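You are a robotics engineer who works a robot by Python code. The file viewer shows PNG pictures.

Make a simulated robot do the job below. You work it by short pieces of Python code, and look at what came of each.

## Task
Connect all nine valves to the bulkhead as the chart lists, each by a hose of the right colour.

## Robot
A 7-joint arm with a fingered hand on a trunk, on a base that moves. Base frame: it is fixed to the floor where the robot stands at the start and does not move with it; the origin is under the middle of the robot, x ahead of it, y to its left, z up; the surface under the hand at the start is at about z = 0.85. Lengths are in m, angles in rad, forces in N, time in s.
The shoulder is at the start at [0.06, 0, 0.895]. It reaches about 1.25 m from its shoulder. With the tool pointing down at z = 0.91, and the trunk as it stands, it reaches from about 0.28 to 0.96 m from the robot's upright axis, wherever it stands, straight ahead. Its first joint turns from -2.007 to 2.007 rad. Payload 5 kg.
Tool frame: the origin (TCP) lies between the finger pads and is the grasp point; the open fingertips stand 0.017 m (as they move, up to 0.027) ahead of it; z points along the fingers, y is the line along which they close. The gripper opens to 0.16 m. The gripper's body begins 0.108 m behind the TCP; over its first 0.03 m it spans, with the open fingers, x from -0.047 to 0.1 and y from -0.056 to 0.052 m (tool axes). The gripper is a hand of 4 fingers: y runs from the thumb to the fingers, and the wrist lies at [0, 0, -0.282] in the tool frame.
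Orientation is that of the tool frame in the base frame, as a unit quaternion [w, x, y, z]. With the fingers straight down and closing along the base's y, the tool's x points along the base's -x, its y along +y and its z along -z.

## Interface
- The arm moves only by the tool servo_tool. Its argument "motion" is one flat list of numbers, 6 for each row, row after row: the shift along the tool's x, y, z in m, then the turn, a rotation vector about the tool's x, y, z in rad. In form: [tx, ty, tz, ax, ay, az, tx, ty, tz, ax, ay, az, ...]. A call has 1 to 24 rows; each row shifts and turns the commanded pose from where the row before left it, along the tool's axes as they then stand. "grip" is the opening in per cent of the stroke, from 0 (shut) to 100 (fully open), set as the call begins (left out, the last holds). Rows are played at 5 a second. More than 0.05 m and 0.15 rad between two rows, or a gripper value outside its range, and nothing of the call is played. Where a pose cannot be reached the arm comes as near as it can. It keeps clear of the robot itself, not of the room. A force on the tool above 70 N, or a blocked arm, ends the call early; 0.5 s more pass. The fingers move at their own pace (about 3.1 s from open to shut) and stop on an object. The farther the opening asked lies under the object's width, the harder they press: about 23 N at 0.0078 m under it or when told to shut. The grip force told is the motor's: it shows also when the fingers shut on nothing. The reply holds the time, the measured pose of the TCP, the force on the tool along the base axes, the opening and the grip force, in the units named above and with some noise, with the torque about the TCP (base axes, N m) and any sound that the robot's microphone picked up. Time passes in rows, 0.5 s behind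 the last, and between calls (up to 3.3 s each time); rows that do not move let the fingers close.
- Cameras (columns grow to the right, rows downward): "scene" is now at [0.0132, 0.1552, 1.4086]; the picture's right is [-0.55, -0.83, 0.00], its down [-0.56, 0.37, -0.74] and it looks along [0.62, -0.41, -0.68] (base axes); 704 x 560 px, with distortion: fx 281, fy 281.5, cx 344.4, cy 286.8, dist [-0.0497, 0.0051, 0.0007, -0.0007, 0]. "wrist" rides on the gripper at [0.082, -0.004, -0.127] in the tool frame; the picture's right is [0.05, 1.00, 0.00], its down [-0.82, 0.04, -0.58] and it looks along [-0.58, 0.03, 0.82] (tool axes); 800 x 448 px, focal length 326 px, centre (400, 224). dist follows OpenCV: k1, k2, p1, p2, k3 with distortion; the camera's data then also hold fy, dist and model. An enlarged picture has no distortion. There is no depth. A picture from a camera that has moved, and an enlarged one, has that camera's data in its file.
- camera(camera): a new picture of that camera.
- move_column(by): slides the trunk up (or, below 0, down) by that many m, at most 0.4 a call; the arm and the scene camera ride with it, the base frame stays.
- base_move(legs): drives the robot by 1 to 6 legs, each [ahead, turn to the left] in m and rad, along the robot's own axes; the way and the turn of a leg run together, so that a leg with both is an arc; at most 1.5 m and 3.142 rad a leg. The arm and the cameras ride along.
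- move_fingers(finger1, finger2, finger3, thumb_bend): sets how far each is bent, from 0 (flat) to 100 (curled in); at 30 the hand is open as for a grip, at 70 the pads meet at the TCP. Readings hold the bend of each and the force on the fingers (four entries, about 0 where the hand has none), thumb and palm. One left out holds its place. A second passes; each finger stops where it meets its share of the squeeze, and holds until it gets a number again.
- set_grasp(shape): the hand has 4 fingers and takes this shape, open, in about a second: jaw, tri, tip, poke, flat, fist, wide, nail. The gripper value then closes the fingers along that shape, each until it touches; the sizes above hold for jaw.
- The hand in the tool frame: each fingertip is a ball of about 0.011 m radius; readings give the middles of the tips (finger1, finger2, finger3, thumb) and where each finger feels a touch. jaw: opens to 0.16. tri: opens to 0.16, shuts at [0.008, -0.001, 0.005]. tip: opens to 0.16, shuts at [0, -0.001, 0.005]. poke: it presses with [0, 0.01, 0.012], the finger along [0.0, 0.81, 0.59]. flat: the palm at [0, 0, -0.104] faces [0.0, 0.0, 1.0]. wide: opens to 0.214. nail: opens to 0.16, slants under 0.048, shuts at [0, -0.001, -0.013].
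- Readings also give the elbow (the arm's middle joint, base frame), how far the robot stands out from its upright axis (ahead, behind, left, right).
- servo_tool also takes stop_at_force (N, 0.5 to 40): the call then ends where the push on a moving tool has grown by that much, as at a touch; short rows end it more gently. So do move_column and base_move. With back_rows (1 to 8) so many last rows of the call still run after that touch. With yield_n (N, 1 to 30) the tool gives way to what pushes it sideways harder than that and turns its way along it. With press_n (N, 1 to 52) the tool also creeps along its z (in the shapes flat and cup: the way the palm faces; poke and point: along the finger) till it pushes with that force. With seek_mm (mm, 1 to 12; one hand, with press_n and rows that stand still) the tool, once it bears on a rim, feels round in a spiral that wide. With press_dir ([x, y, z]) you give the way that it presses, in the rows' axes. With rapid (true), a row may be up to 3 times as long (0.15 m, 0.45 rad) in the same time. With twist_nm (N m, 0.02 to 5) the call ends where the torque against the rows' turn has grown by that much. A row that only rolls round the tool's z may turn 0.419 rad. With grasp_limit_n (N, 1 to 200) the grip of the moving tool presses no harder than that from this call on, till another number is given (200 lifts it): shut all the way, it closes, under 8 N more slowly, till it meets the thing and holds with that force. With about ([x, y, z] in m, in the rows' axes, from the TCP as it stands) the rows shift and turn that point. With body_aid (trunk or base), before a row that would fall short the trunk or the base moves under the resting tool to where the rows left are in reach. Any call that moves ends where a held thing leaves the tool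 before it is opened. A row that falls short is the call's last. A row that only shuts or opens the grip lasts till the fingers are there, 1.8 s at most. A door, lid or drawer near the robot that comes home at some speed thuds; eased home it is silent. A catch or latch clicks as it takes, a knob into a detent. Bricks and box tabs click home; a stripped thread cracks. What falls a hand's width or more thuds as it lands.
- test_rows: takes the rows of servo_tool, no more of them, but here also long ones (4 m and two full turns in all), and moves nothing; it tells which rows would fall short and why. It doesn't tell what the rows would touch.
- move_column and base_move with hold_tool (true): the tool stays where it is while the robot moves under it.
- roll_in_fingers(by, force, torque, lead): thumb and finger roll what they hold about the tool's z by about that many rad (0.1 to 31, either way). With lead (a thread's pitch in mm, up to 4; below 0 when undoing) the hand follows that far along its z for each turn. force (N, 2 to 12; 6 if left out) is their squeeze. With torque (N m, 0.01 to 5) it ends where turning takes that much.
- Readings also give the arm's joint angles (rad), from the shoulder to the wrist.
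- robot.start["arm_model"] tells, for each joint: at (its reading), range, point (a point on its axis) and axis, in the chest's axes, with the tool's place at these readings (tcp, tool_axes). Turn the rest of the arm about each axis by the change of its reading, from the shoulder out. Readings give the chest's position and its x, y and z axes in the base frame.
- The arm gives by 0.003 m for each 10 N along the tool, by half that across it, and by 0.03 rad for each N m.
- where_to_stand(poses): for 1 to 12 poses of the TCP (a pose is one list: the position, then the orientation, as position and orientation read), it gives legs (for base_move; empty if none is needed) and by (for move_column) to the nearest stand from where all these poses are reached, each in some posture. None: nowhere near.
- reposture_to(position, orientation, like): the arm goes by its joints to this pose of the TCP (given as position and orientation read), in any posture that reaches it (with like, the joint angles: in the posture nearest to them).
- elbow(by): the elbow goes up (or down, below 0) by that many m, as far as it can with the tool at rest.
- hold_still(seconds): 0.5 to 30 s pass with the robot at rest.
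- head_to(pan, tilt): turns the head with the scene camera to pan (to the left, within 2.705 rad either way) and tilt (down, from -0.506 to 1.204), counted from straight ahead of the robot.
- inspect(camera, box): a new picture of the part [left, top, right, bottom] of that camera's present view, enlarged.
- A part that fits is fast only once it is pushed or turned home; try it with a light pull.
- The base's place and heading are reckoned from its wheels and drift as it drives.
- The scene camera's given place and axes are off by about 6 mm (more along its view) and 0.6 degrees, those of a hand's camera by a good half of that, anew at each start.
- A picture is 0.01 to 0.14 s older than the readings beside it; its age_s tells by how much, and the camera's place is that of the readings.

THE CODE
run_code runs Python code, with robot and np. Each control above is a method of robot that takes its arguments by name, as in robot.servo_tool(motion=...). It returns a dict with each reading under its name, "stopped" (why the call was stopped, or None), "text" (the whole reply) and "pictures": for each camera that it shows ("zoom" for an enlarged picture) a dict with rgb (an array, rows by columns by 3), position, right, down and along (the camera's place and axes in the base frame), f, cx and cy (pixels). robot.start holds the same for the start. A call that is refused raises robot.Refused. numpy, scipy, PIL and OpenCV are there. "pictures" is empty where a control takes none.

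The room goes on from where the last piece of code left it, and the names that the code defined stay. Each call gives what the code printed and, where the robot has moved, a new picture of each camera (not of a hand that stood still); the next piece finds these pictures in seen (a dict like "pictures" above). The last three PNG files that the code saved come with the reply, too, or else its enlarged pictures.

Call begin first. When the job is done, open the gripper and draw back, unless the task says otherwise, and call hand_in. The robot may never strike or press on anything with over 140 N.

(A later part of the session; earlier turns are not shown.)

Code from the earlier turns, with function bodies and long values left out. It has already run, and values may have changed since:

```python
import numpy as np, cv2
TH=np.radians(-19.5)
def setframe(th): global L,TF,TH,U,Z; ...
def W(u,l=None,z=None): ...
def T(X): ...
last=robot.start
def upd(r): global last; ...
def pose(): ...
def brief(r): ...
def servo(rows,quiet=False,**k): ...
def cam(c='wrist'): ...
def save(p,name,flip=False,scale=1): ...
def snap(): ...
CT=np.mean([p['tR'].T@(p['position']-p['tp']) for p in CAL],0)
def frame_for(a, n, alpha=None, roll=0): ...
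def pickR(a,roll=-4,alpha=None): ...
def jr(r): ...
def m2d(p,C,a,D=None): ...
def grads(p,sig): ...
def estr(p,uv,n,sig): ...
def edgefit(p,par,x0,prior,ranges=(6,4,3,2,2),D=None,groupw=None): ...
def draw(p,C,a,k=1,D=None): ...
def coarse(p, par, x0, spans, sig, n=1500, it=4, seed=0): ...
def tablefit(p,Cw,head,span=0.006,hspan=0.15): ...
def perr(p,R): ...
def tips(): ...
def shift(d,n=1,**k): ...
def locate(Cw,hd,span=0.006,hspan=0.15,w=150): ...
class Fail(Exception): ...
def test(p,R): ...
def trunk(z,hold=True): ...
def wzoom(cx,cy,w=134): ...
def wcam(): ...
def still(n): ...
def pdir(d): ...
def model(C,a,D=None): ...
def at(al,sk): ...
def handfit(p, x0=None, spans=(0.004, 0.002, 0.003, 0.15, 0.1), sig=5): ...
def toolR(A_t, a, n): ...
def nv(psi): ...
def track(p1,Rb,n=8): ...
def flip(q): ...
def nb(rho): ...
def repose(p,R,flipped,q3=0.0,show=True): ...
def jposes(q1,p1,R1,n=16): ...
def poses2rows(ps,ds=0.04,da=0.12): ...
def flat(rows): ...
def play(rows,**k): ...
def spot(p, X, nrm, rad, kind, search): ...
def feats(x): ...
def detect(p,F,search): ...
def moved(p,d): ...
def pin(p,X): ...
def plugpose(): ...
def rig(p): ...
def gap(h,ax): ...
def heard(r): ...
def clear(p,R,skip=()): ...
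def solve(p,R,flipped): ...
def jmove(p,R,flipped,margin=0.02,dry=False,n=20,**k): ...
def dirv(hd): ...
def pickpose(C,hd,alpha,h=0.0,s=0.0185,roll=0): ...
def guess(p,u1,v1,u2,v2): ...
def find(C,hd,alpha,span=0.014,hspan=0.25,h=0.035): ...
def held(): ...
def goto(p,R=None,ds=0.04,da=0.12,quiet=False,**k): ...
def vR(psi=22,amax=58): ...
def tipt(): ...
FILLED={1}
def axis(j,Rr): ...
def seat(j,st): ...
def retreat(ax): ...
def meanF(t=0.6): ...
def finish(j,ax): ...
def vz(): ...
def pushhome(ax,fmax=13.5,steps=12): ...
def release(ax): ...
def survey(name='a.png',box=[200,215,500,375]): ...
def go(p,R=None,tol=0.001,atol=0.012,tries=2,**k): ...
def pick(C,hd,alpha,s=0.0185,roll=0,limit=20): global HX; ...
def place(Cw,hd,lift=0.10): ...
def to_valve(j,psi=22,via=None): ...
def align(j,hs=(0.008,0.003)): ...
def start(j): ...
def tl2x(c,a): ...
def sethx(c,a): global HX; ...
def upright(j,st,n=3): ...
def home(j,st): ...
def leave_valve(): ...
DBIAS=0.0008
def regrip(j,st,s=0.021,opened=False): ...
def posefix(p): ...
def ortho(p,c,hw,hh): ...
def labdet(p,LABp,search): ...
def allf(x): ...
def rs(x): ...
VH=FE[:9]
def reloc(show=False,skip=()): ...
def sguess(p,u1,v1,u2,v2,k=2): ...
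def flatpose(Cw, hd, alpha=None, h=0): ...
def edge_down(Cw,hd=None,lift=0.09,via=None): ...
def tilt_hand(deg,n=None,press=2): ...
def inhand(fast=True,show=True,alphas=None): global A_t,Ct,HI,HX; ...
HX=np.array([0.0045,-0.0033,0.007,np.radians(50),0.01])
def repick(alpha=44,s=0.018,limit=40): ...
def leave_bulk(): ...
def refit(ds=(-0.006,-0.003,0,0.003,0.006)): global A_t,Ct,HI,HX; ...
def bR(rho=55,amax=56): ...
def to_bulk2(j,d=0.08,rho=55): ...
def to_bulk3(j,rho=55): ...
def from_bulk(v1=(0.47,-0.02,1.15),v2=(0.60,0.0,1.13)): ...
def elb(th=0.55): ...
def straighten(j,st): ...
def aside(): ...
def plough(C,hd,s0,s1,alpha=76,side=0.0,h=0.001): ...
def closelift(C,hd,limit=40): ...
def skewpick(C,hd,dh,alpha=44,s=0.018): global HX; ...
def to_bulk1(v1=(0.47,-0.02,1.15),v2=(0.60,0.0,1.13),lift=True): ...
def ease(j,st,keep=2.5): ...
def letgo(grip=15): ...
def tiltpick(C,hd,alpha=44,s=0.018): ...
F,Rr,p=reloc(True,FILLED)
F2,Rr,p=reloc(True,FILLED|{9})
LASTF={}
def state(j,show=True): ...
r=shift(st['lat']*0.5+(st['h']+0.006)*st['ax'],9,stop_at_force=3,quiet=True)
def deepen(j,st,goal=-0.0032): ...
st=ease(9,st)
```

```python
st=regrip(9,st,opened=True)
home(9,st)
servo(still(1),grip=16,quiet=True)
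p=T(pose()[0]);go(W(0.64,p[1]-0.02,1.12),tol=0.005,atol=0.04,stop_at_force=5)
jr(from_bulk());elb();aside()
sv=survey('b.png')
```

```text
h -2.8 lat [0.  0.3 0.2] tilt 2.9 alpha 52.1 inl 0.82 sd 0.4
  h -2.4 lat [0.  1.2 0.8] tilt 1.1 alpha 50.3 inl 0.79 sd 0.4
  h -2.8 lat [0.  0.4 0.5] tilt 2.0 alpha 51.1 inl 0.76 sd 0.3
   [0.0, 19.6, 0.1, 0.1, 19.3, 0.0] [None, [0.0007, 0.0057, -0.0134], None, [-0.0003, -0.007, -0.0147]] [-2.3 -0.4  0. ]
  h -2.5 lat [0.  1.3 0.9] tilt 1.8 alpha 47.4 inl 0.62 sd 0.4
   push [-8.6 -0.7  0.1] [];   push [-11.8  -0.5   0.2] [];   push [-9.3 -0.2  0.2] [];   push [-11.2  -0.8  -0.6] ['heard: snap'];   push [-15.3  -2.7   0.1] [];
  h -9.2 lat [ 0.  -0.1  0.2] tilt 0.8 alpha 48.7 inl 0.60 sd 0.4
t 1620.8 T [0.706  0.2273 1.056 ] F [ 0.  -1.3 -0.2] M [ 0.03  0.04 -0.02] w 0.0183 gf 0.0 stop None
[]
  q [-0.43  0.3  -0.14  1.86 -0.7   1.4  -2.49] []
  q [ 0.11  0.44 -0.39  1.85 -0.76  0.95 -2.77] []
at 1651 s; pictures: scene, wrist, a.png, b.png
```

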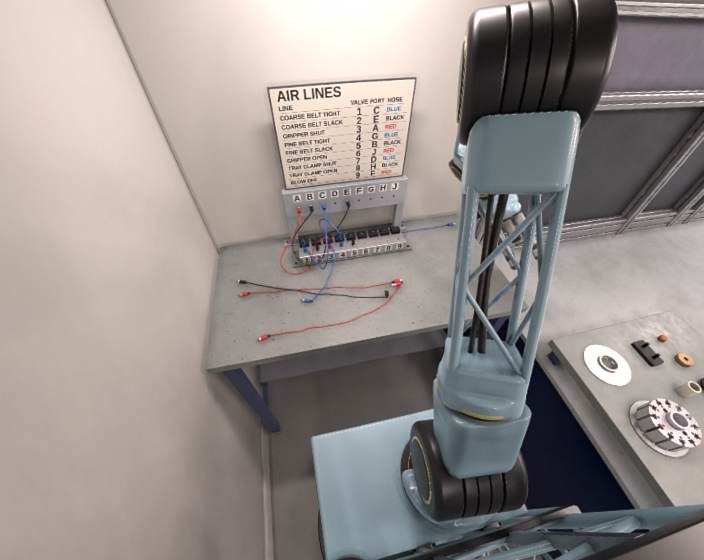

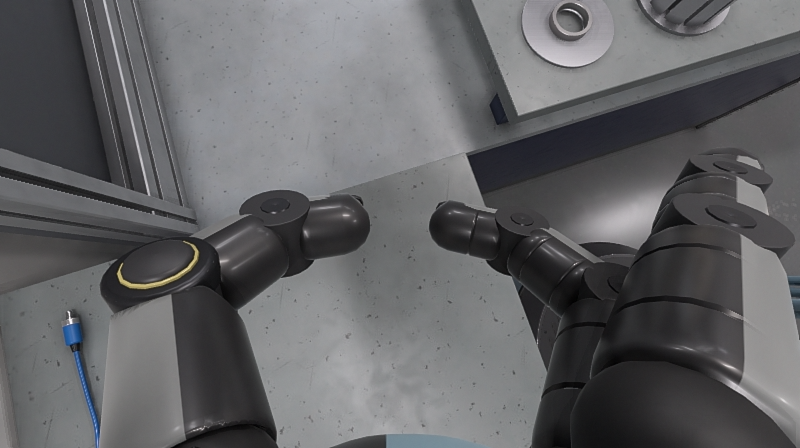

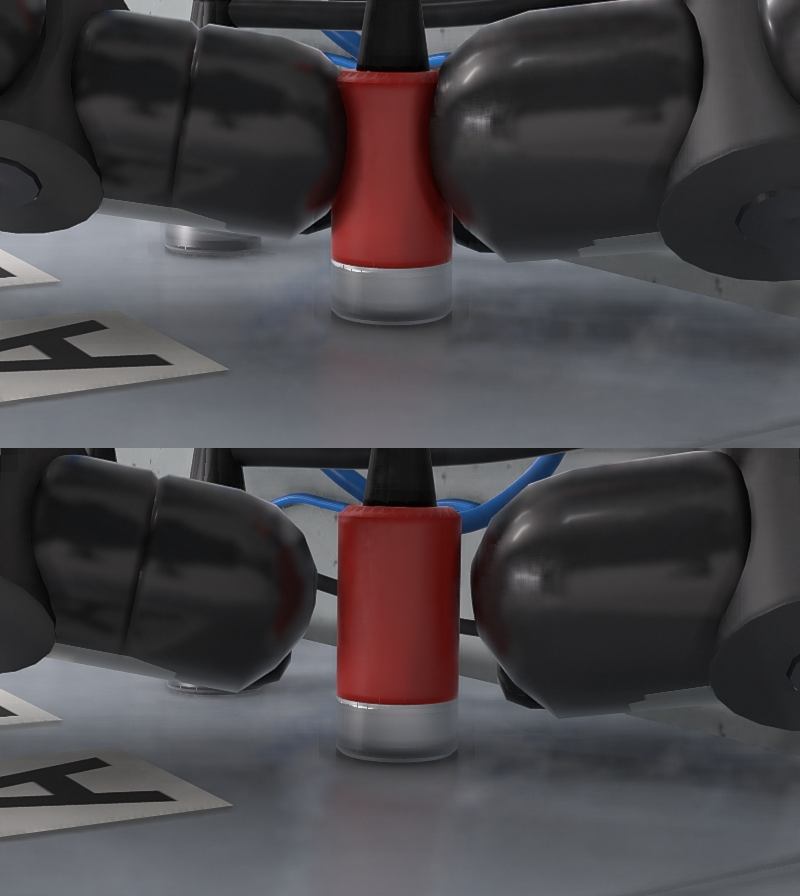

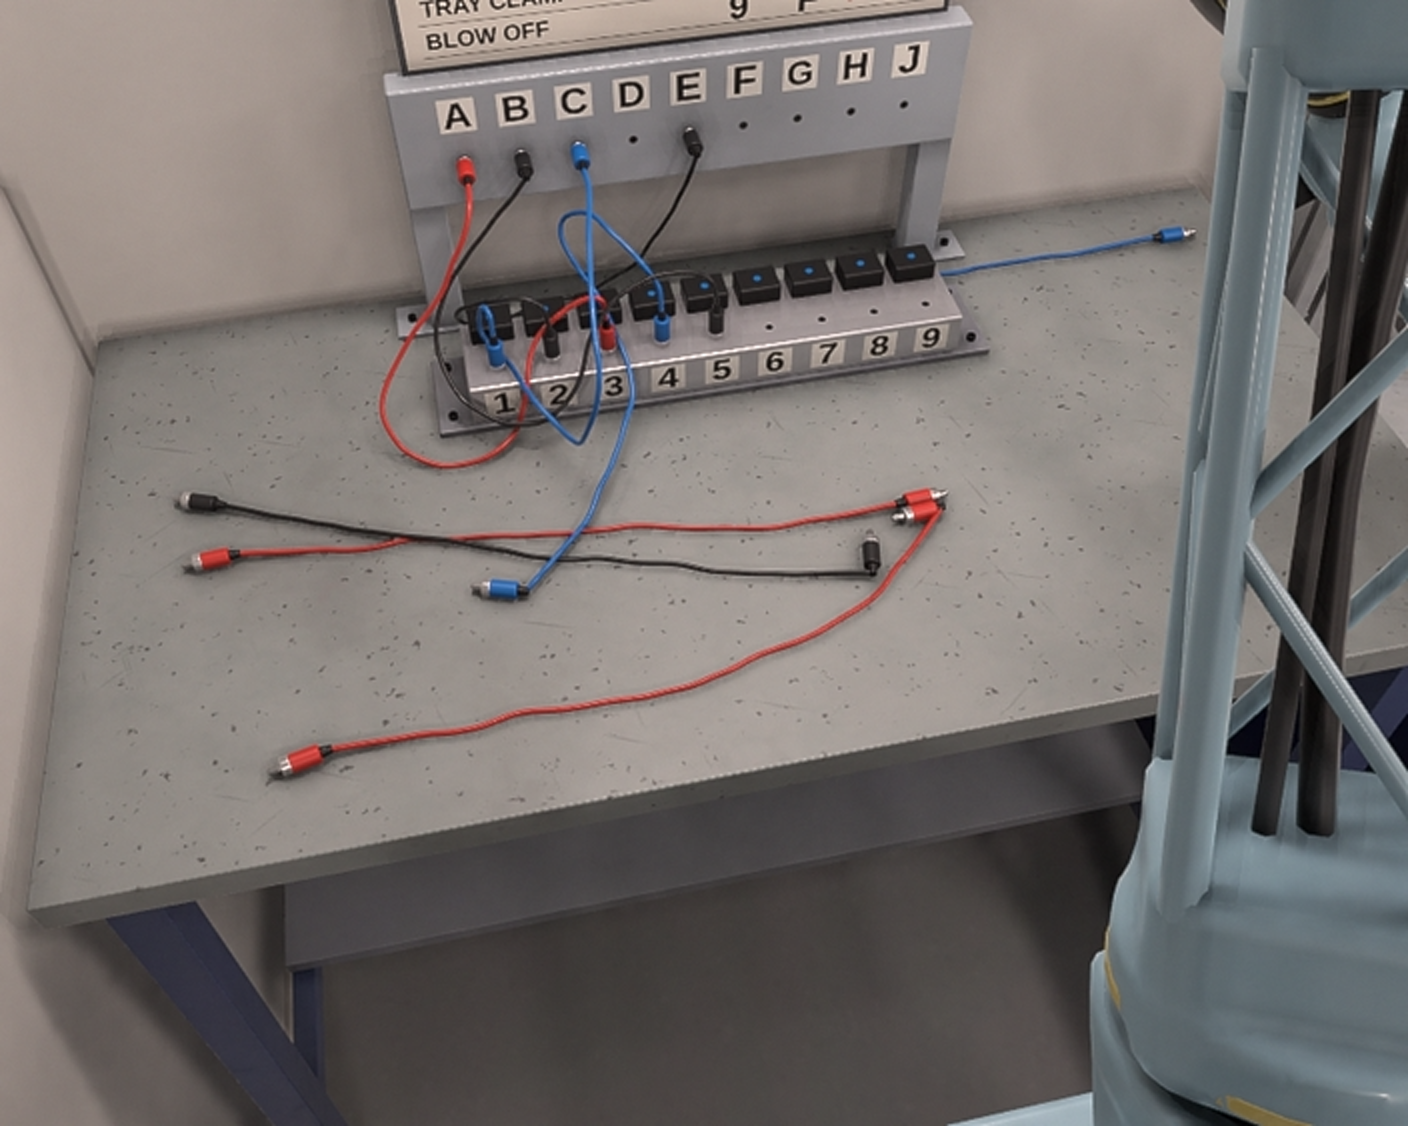

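```python
C,hd=sguess(sv,280,769,318,753)
p,R=pickpose(C,hd,76,0.12);jmove(p,R,False,dry=True);r=jmove(p,R,False,margin=0.04);elb();jr(r)
C,hd=find(C,hd,76,0.016,0.3)
C,hd=pick(C,hd,76,s=0.0165,roll=-1,limit=40)
```

```text
guess [0.3592 0.3593 0.8565] 107
[-0.54  0.32  0.    2.08  0.37  0.71 -0.02] (0.0939, 'wallL', 6) 40
[ 0.423 -0.44   1.075]
[ 0.482 -0.283  1.026]
[ 0.506 -0.115  0.993]
[0.492 0.052 0.974]
[0.444 0.209 0.967]
[0.366 0.345 0.971]
  q [-0.75  0.33 -0.24  2.08  0.48  0.74 -0.13] []
found [0.3663 0.3615 0.8591] 102.4 0.97
touch: tips z [0.8697 0.8623 0.8599 0.8631] [0.1, 0.0, 0.6, 0.1, 1.6, 0.0]
[22.0, 74.0, 8.0, 58.0] [[0.03, 0.1019, 0.0007], [-0.0001, 0.0116, -0.0123], [-0.03, 0.1161, -0.0067], [0.0006, -0.0172, -0.0138]] 0.0062 [0.1, 3.9, 6.1, 0.0, 3.7, 0.0] 5.3
[6.0, 74.0, 0.0, 59.0] [[0.0301, 0.1195, -0.0122], [0.0002, 0.0115, -0.0122], [-0.0306, 0.1262, -0.0157], [0.0002, -0.0171, -0.0141]] 0.1252 [0.1, 8.8, 0.1, 0.1, 8.5, 0.0] 8.8
hand [ 1.23 -2.71  5.69] [77.4 -0.9] 0.65
at 1675 s; pictures: scene, wrist, a.png, b.png
```

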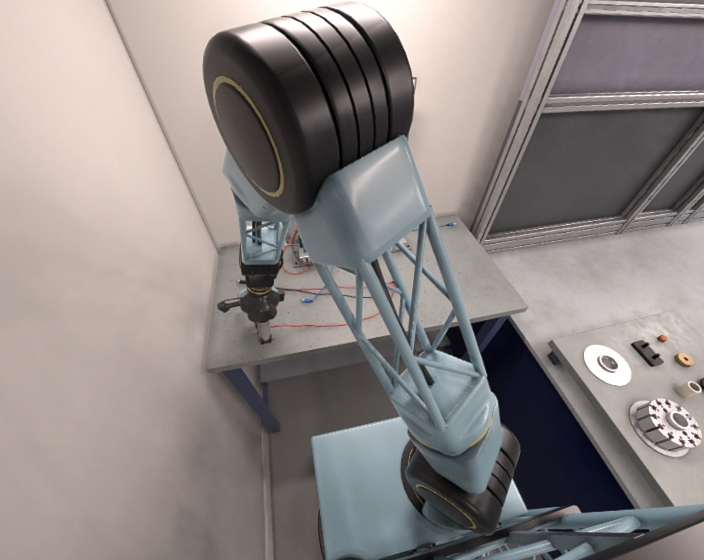

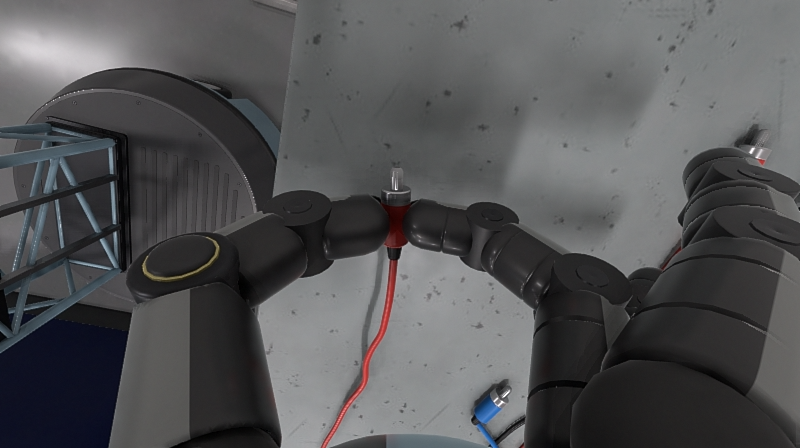

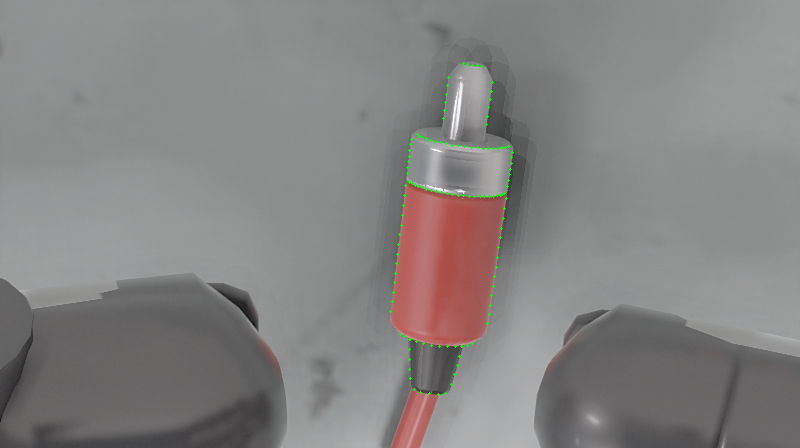

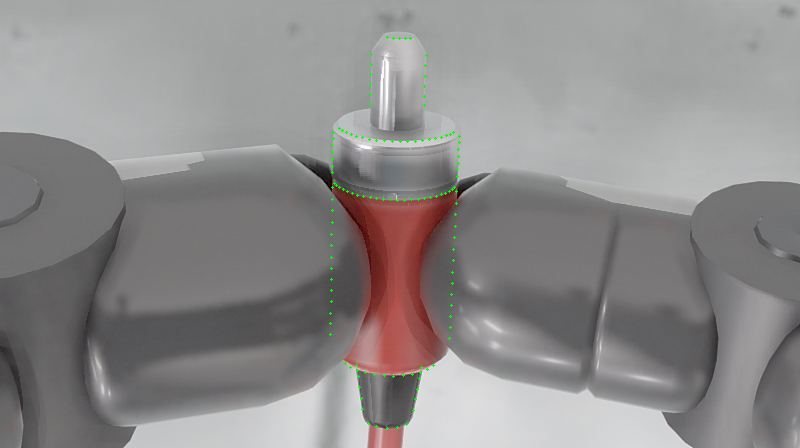

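```python
def oR(hdeg,al=76):return pickpose(W(0.4,0,0.8565),TH+np.radians(hdeg),al)[1]
path=[(W(0.40,0.22,1.10),oR(105)),(W(0.44,-0.02,1.32),oR(120)),(W(0.46,-0.10,1.45),oR(160)),(W(0.42,0.0,1.45),oR(215)),(W(0.41,0.02,1.42),oR(255,65))]
for p,R in path:print(solve(p,R,False).round(2),clear(p,R))
for p,R in path[:3]:
    r=go(p,R,tol=0.006,atol=0.05,stop_at_force=4,ds=0.03);elb();jr(r)
```

```text
[-0.3   0.13  0.    2.01  0.29  1.01 -0.12] (0.2219, 'wallL', 10)
[ 0.14  0.1   0.    1.55  0.19  1.64 -0.67] (0.231, 'chart', 7)
[ 0.2   0.28 -0.    1.03  0.04  2.07 -1.41] (0.2459, 'wallB', 14)
[-0.07  0.14  0.    1.22 -0.14  1.99 -2.15] (0.2941, 'wallB', 14)
[-0.25  0.08 -0.    1.41 -0.39  1.86 -2.7 ] (0.3099, 'wallL', 14)
  q [-0.6   0.13 -0.33  2.02  0.34  1.02 -0.17] []
elbow [-0.36  0.13 -0.56  1.54  0.25  1.66 -0.72]
  q [-0.36  0.13 -0.56  1.54  0.25  1.66 -0.72] []
t 1706.4 T [ 0.4574 -0.0874  1.4313] F [ 0.7  0.8 -0.9] M [-0.    0.01 -0.01] w 0.1263 gf 8.9 stop None
  q [ 0.09  0.25 -0.14  1.12  0.1   2.01 -1.32] ['out of reach, approached as far as the arm can: row 6 (row 6: joint 6 at its end (1 is at the shoulder); short by 0.022 m and 0.105 rad)']
Traceback (most recent call last):
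  File "code162", line 6, in <module>
    r=go(p,R,tol=0.006,atol=0.05,stop_at_force=4,ds=0.03);elb();jr(r)
  File "code72", line 11, in go
    brief(r);jr(r);raise Fail('go: err %s %s'%(np.round(e,4),r['stopped']))
                   ^^^^^^^^^^^^^^^^^^^^^^^^^^^^^^^^^^^^^^^^^^^^^^^^^^^^^^^^
Fail: go: err [0.0227 0.1051] None
at 1707 s; pictures: scene, wrist
```

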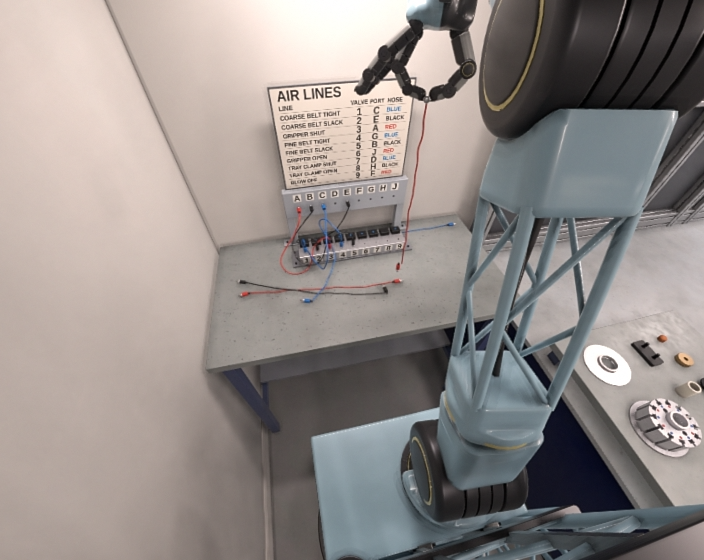

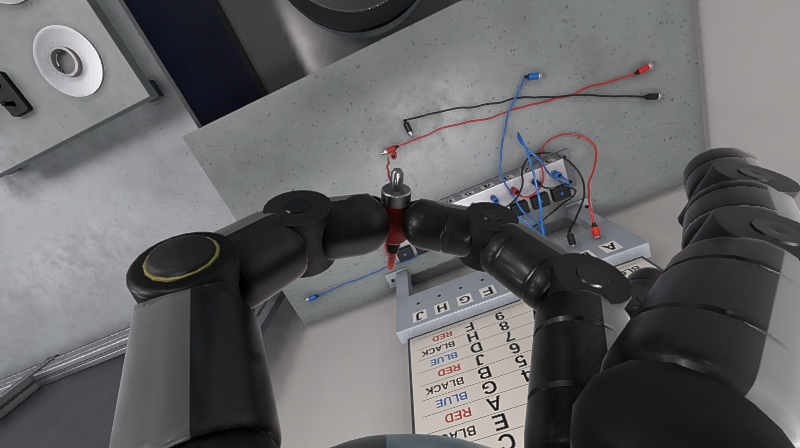

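```python
def lay(path):
    for p,R in path:
        r=go(p,R,tol=0.008,atol=0.06,stop_at_force=4,ds=0.03);elb()
    jr(r)
lay([(W(0.41,-0.01,1.425),oR(215)),(W(0.375,0.05,1.42),oR(255,65))])
upd(robot.hold_still(seconds=2))
lay([(W(0.375,0.04,1.35),oR(262,65)),(W(0.37,-0.12,1.26),oR(262,60)),(W(0.365,-0.27,1.12),oR(260,60)),(W(0.36,-0.37,0.99),oR(258,62))])
inhand(False)
print(solve(*flatpose(W(0.35,-0.42,0),TH-np.radians(100)),False).round(2))
```

```text
q [-0.14  0.03  0.2   1.46 -0.38  1.89 -2.62] []
  q [ 0.3   0.31 -0.2   2.13 -0.68  0.69 -2.9 ] []
hand [ 1.78 -3.22  6.89] [84.   0.9] 0.58
[ 0.72  0.55 -0.    2.05 -0.19  0.5   2.74]
at 1749 s; pictures: scene, wrist, 1788_zoom.png
```

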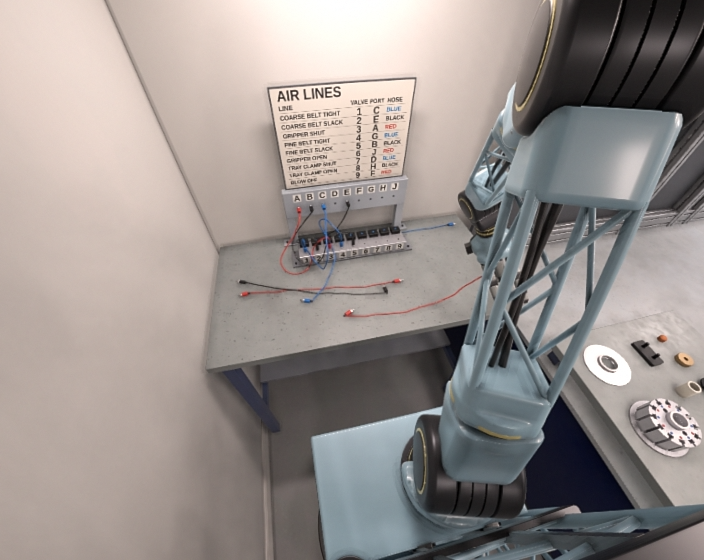

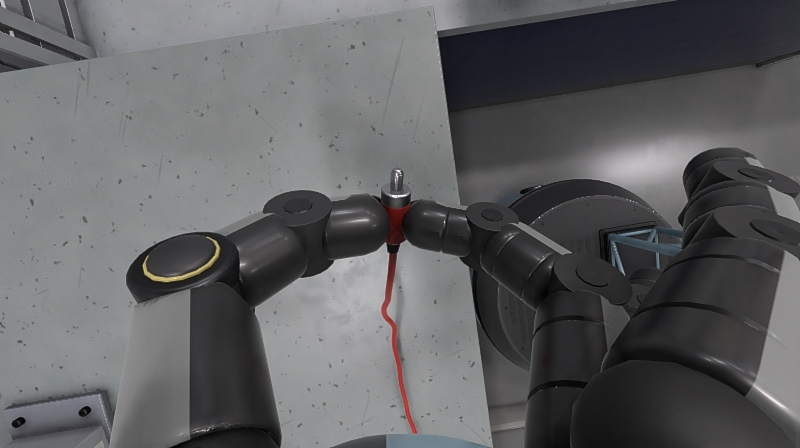

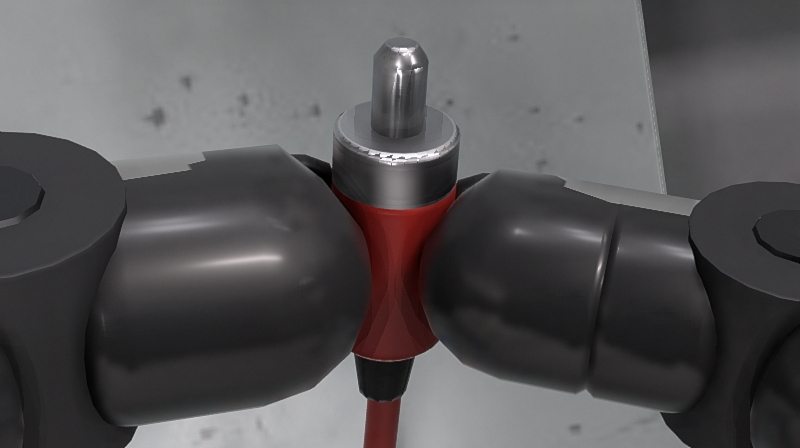

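```python
hd=TH-np.radians(103);Cw=W(0.352,-0.415,0)
r=go(*flatpose(Cw,hd,62,0.02),tol=0.003,atol=0.03,ds=0.02,stop_at_force=3);jr(r)
r=shift(-0.03*Z,12,stop_at_force=2,quiet=True);print(r['stopped'] is not None,tips()[:,2]);inhand(False)
C,hd=letgo();shift(0.014*Z,3,quiet=True);tiltpick(C,hd,44,0.0185)
```

```text
q [ 0.3   0.53 -0.28  2.15 -0.82  0.44 -2.72] []
True [0.8829 0.8683 0.8558 0.8701]
hand [ 2.54 -3.08  7.72] [89.   0.7] 0.58
lies at [ 0.3539 -0.417   0.8585] -102.8 0.94
skew 0
touch: tips z [0.8855 0.8625 0.8423 0.8633] [0.1, 0.0, 0.0, 0.0, 1.1, 0.0]
[21.0, 74.0, 21.0, 58.0] [[0.0303, 0.1022, 0.0012], [0.0, 0.0109, -0.012], [-0.0296, 0.1037, 0.0003], [-0.0001, -0.0168, -0.0137]] 0.0065 [0.0, 3.8, 0.0, 0.0, 5.8, 0.0] 4.9
[5.0, 74.0, 2.0, 59.0] [[0.0302, 0.1212, -0.0118], [0.0, 0.0103, -0.0121], [-0.0295, 0.1246, -0.0136], [0.0005, -0.0176, -0.0141]] 0.1261 [0.0, 7.4, 0.1, 0.0, 7.4, 0.1] 8.0
hand [ 1.66 -3.06  8.97] [54.2  0.7] 0.72
at 1774 s; pictures: scene, wrist, a.png, b.png
```

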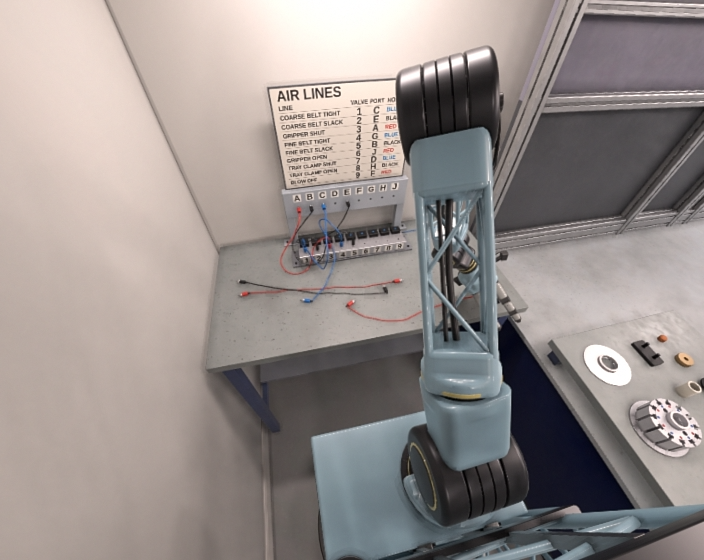

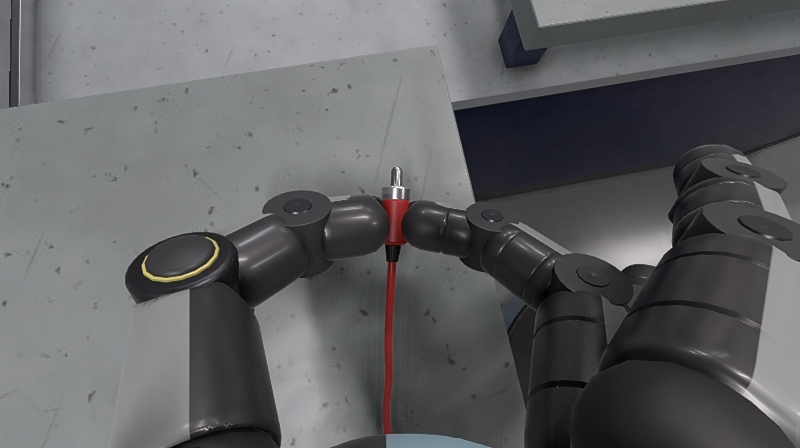

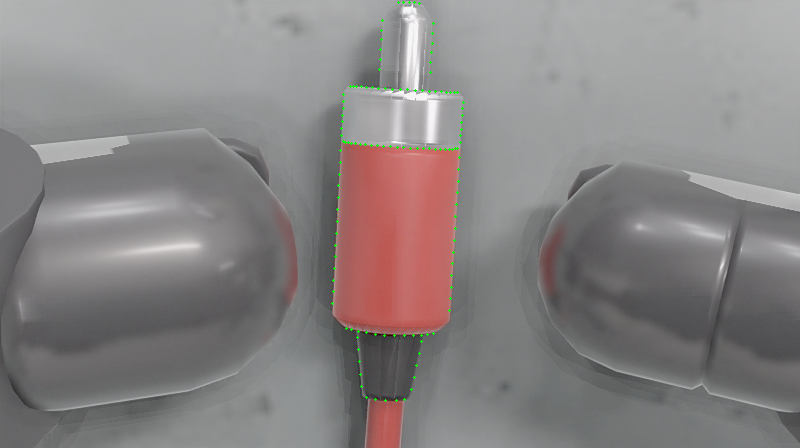

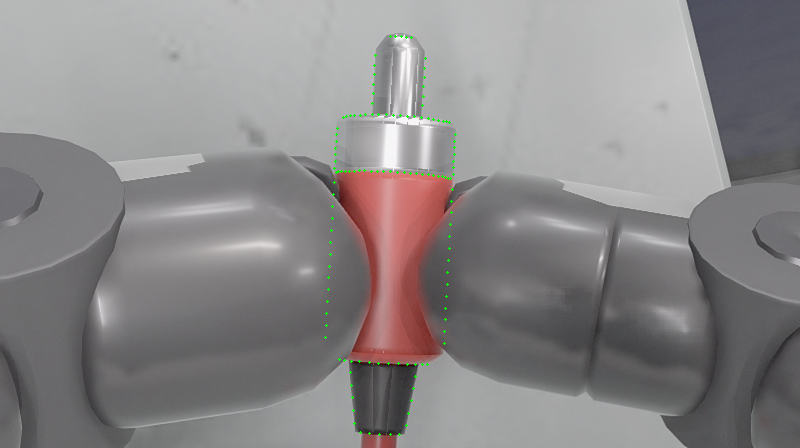

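```python
C,hd=letgo();shift(0.012*Z,3,quiet=True);tiltpick(C,hd,41,0.0195)
```

```text
lies at [ 0.3535 -0.4167  0.8581] -102.6 0.82
skew 0
touch: tips z [0.8853 0.8618 0.8411 0.8642] [0.0, 0.1, 0.0, 0.1, 1.9, 0.0]
[21.0, 74.0, 22.0, 58.0] [[0.0303, 0.1013, 0.0016], [-0.0004, 0.0119, -0.0122], [-0.0302, 0.1009, 0.001], [-0.0001, -0.0169, -0.0151]] 0.0064 [0.1, 3.8, 0.0, 0.0, 6.5, 0.0] 6.0
[3.0, 74.0, 2.0, 59.0] [[0.0296, 0.1235, -0.0132], [0.0003, 0.0106, -0.0105], [-0.0295, 0.123, -0.0124], [-0.0004, -0.0175, -0.0134]] 0.1281 [0.1, 9.1, 0.0, 0.0, 9.0, 0.1] 8.7
hand [ 1.09 -3.    7.37] [41.  -1.7] 0.62
at 1793 s; pictures: scene, wrist, a.png, b.png
```

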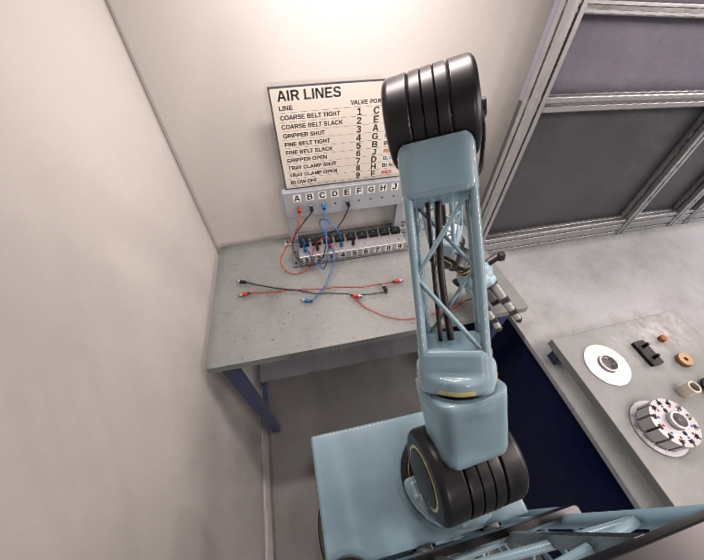

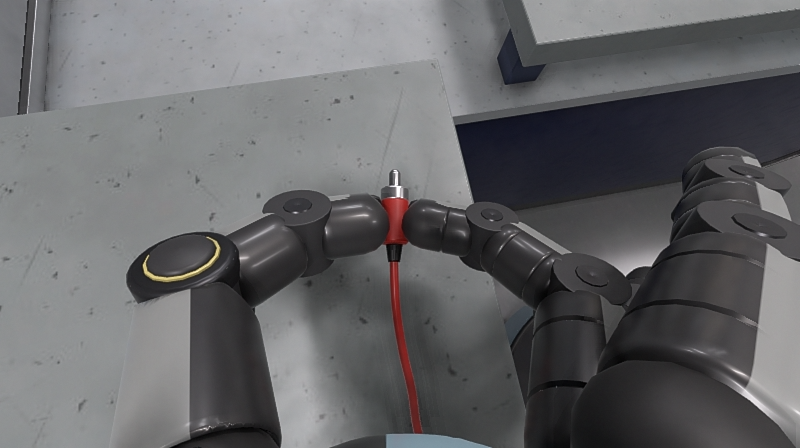

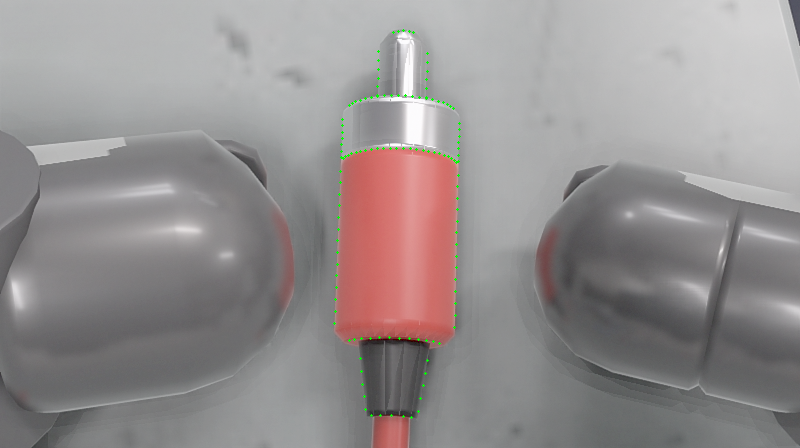

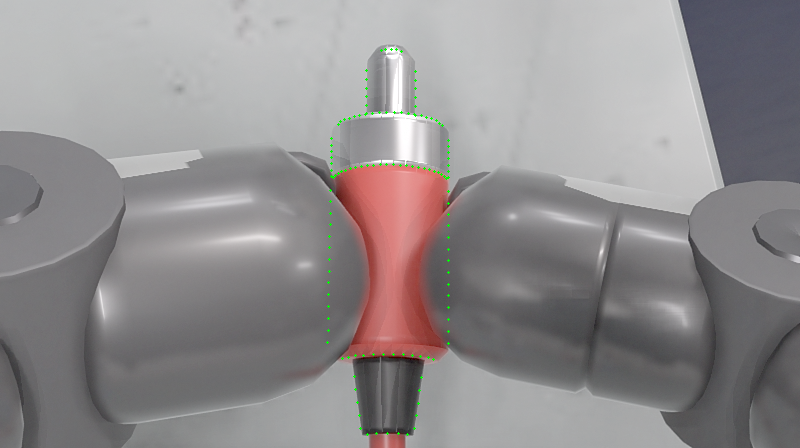

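```python
def to_valve(j,psi=22,via=None):
    p0,R=pose()
    go(p0+W(0.05,0.04,0.14),R,tol=0.005,atol=0.04);elb()
    Rv=vR(psi);l=T(VH[j])[1]
    jmove(via if via is not None else W(0.55,min(l-0.1,-0.15),1.10),Rv,True);elb()
    go(VH[j]+W(-0.06,0,0.13)-Rv@tipt(),Rv,tol=0.005,atol=0.04,stop_at_force=5);elb()
    inhand();Rv=vR(psi)
    r=go(VH[j]+0.022*Z-Rv@tipt(),Rv,tol=0.002,atol=0.02,stop_at_force=5);jr(r)
    return state(j)
st=to_valve(5)
save(rig(cam()),'a.png',True,1.5)
```

```text
other posture [ 1.58  0.66  1.48  2.09 -0.5   0.42 -1.87] [ 0.46  0.18  0.    2.1  -2.11 -0.63 -0.06]
elbow [ 1.2   0.26  0.85  2.09  0.74  0.48 -2.96]
elbow [ 0.88  0.4   0.79  2.08  0.65  0.21 -2.78]
hand [ 1.97 -3.02  8.14] [46.3 -1.3] 0.68
  q [ 0.88  0.76  0.87  2.02  0.33 -0.08 -2.65] []
  h 20.5 lat [-1.9 -0.2  0. ] tilt 0.3 alpha 46.4 inl 0.77 sd 0.1
at 1822 s; pictures: scene, wrist, a.png
```

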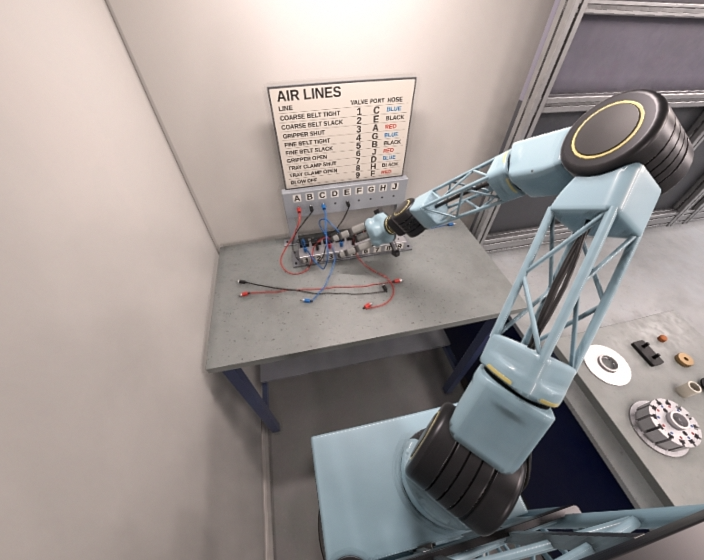

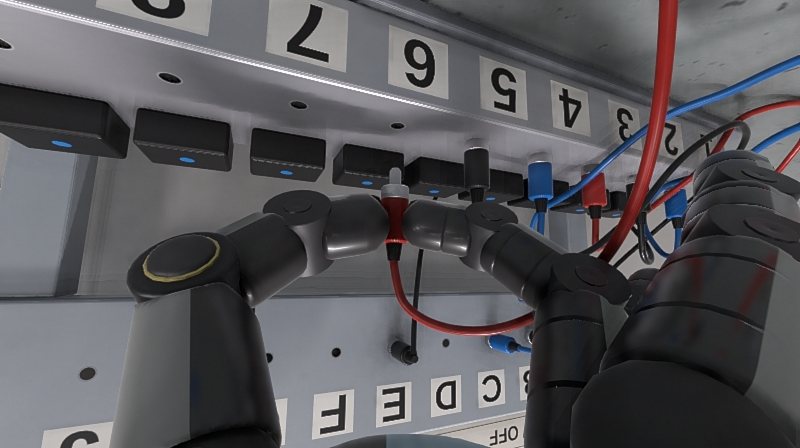

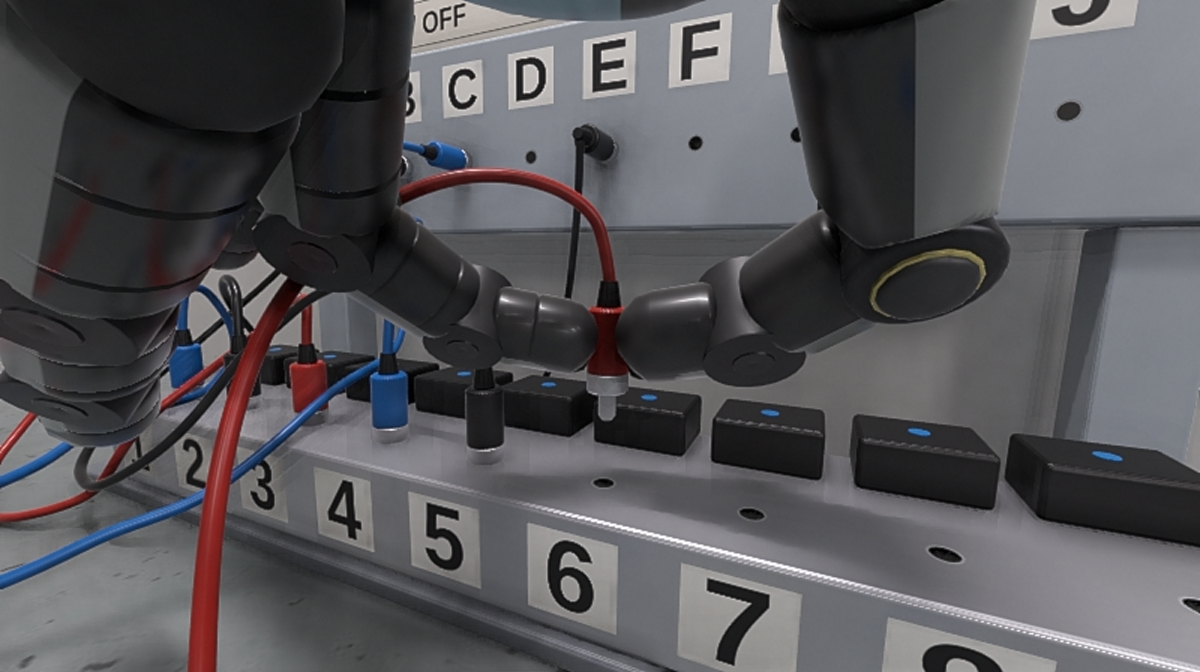

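```python
st=start(5);jr(last)
st=regrip(5,st)
if st['tilt']>5:st=straighten(5,st)
save(wzoom(390,195,260),'b.png',True)
```

```text
h 20.4 lat [-1.9 -0.2  0. ] tilt 0.2 alpha 46.5 inl 0.78 sd 0.1
  h 8.6 lat [-0.1 -0.3  0. ] tilt 0.3 alpha 46.4 inl 0.75 sd 0.1
  h 3.0 lat [-0.4 -0.2  0. ] tilt 0.6 alpha 46.2 inl 0.72 sd 0.1
  h -1.8 lat [-0.2 -0.1  0. ] tilt 1.0 alpha 47.7 inl 0.67 sd 0.1
  h -2.4 lat [ 0.3 -0.  -0. ] tilt 1.3 alpha 47.8 inl 0.70 sd 0.1
   F [1.4 0.6 3.5] slip -0.0
  h -2.5 lat [ 0.1  0.1 -0. ] tilt 1.2 alpha 47.7 inl 0.72 sd 0.1
   F [1.2 0.5 5.4] slip 0.1
  h -3.5 lat [-0.3  0.2  0. ] tilt 1.2 alpha 47.6 inl 0.66 sd 0.1
   F [-0.2  0.6  2.1] slip 1.3
  q [ 0.87  0.8   0.85  2.02  0.22 -0.12 -2.57] []
  h -3.4 lat [ 0.3  0.1 -0. ] tilt 3.4 alpha 47.2 inl 0.88 sd 0.1
  h -3.3 lat [ 0.5  0.2 -0. ] tilt 3.3 alpha 47.2 inl 0.82 sd 0.1
   [0.0, 23.0, 0.0, 0.0, 21.8, 0.1] [None, [0.0003, 0.006, -0.0126], None, [0.0003, -0.0054, -0.0143]] [0.  0.8 5.8]
  h -3.3 lat [ 0.5  0.2 -0. ] tilt 0.3 alpha 46.6 inl 0.73 sd 0.1
at 1851 s; pictures: scene, wrist, a.png, b.png
```

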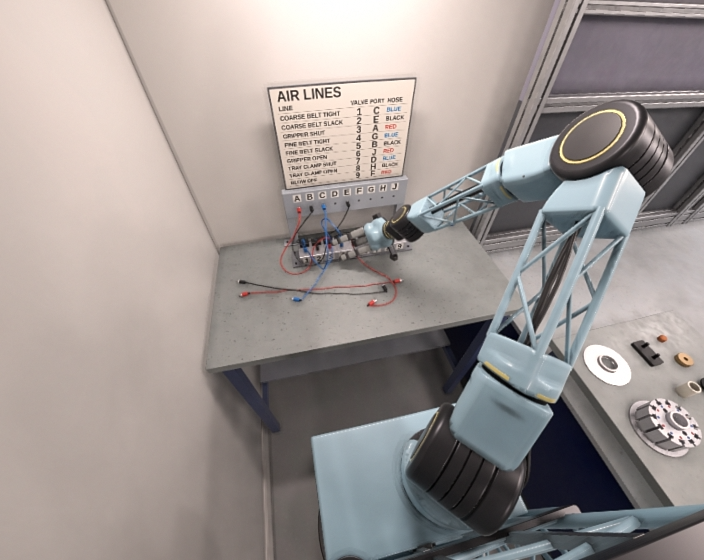

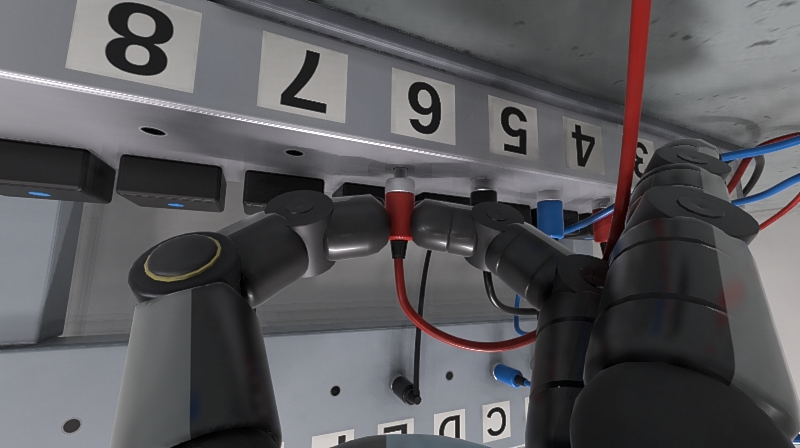

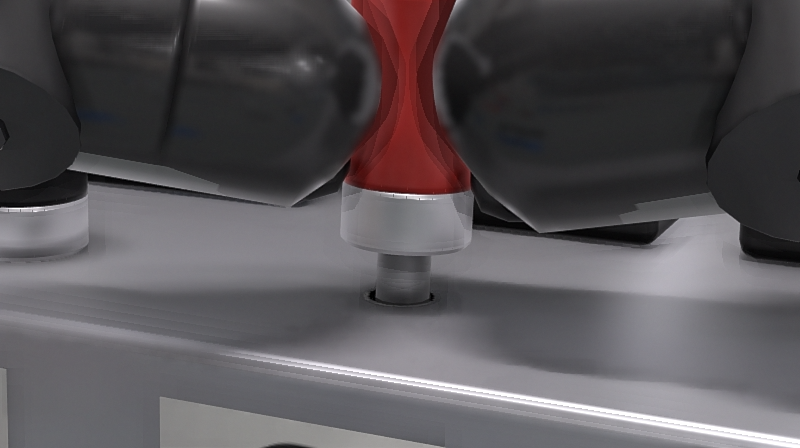

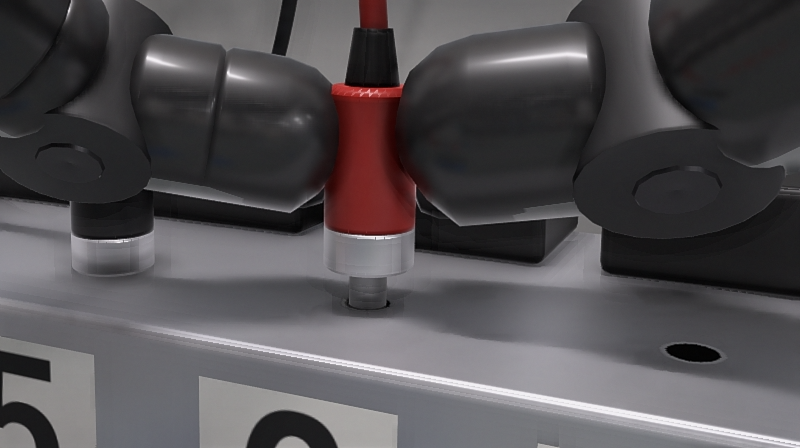

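```python
home(5,st);jr(last)
```

```text
push [0.4 1.8 9. ] [];   push [0.7 1.  8.7] [];   push [0.8 0.9 9.4] ['heard: snap'];   push [ 0.7  1.4 16.9] [];
  h -9.1 lat [ 0.5  0.2 -0. ] tilt 1.0 alpha 45.8 inl 0.60 sd 0.2
t 1868.1 T [ 0.6229 -0.0709  0.9715] F [-0.   0.4  0. ] M [-0.01 -0.01  0.03] w 0.0179 gf 0.1 stop None
[]
  q [ 1.07  0.68  0.98  2.13  0.17 -0.04 -2.5 ] []
at 1868 s; pictures: scene, wrist, a.png
```

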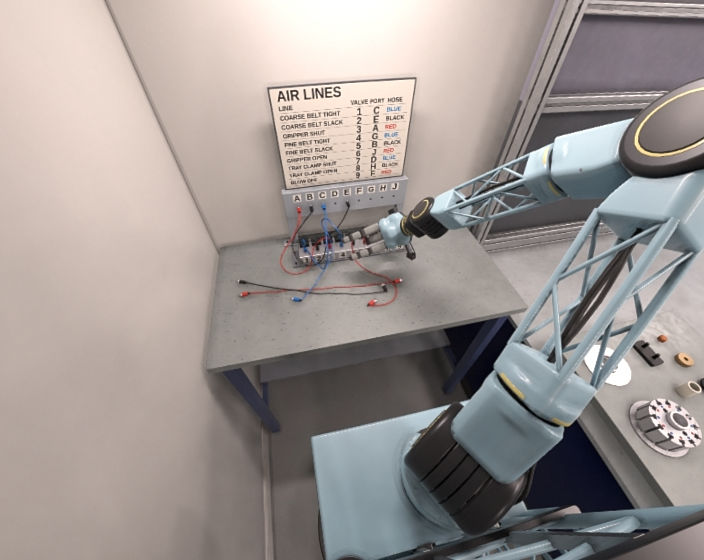

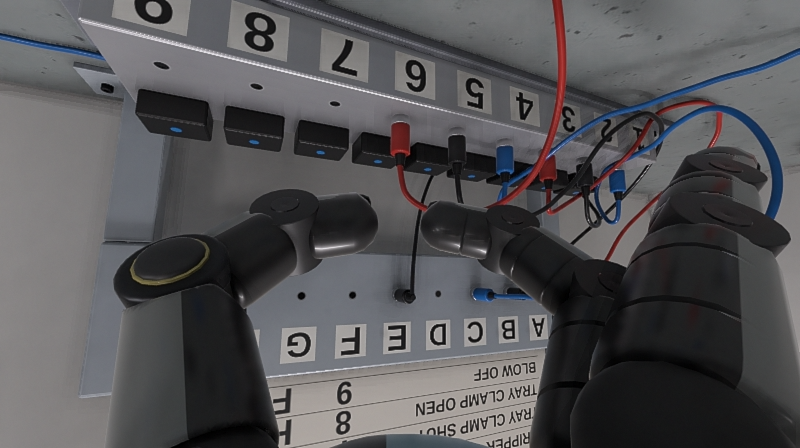

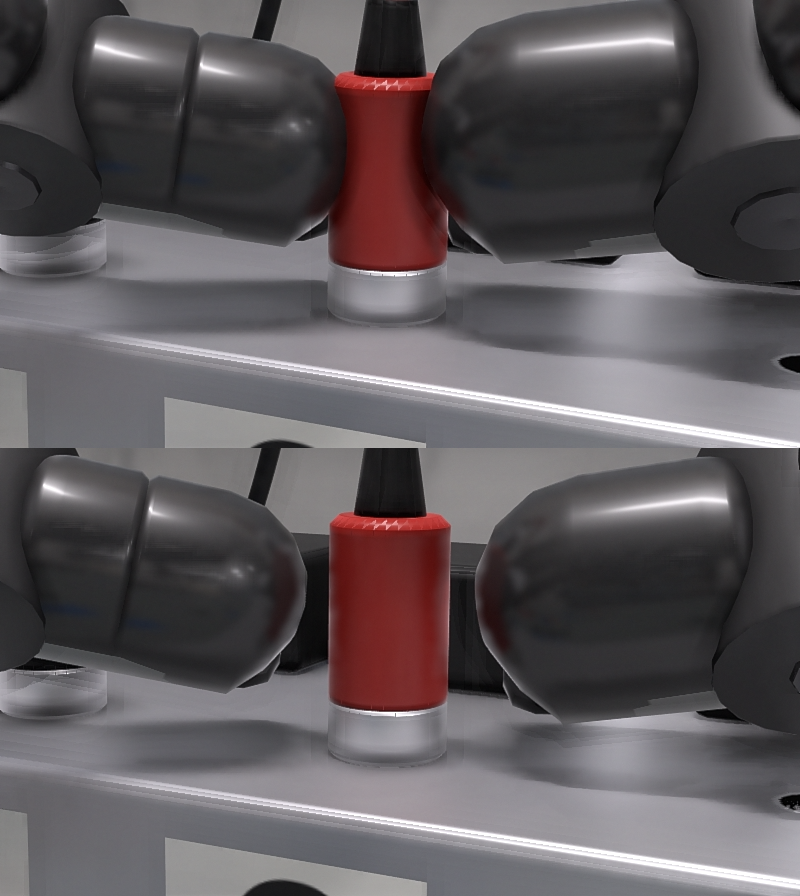

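```python
leave_valve();elb();jr(last)
Ch=W(0.765,-0.39,0.8565);hd=TH+np.radians(38)
p,R=pickpose(Ch,hd,-80,0.0,0.0);print(clear(p,R,skip=('table',)),solve(p,R,False).round(2))
p,R=pickpose(Ch+W(-0.06,0,0),hd,-80,0.12,0.0)
jmove(p,R,False,dry=True)
r=jmove(p,R,False,margin=0.04);elb();jr(r)
r=go(*pickpose(Ch+W(-0.02,0,0),hd,-80,0.06,0.0),tol=0.002,atol=0.02,stop_at_force=4)
pw=rig(cam());save(pw,'a.png',scale=1.5)
```

```text
elbow [ 1.44  0.38  1.23  2.17  0.65  0.26 -2.87]
  q [ 1.44  0.38  1.23  2.17  0.65  0.26 -2.87] ['out of reach, approached as far as the arm can: row 1']
(0.017, 'wallB', 11) [ 0.48  1.12 -0.    0.87  0.18  1.09 -2.79]
[ 0.51  0.88  0.    1.08  0.18  1.12 -2.82] (0.077, 'wallB', 11) 20
[ 0.56  -0.102  1.103]
[ 0.616 -0.163  1.106]
[ 0.656 -0.23   1.077]
[ 0.681 -0.292  1.031]
[ 0.695 -0.347  0.989]
[ 0.706 -0.387  0.971]
  q [ 0.75  0.93  0.5   1.07 -0.26  1.14 -2.58] []
at 1879 s; pictures: scene, wrist, a.png
```

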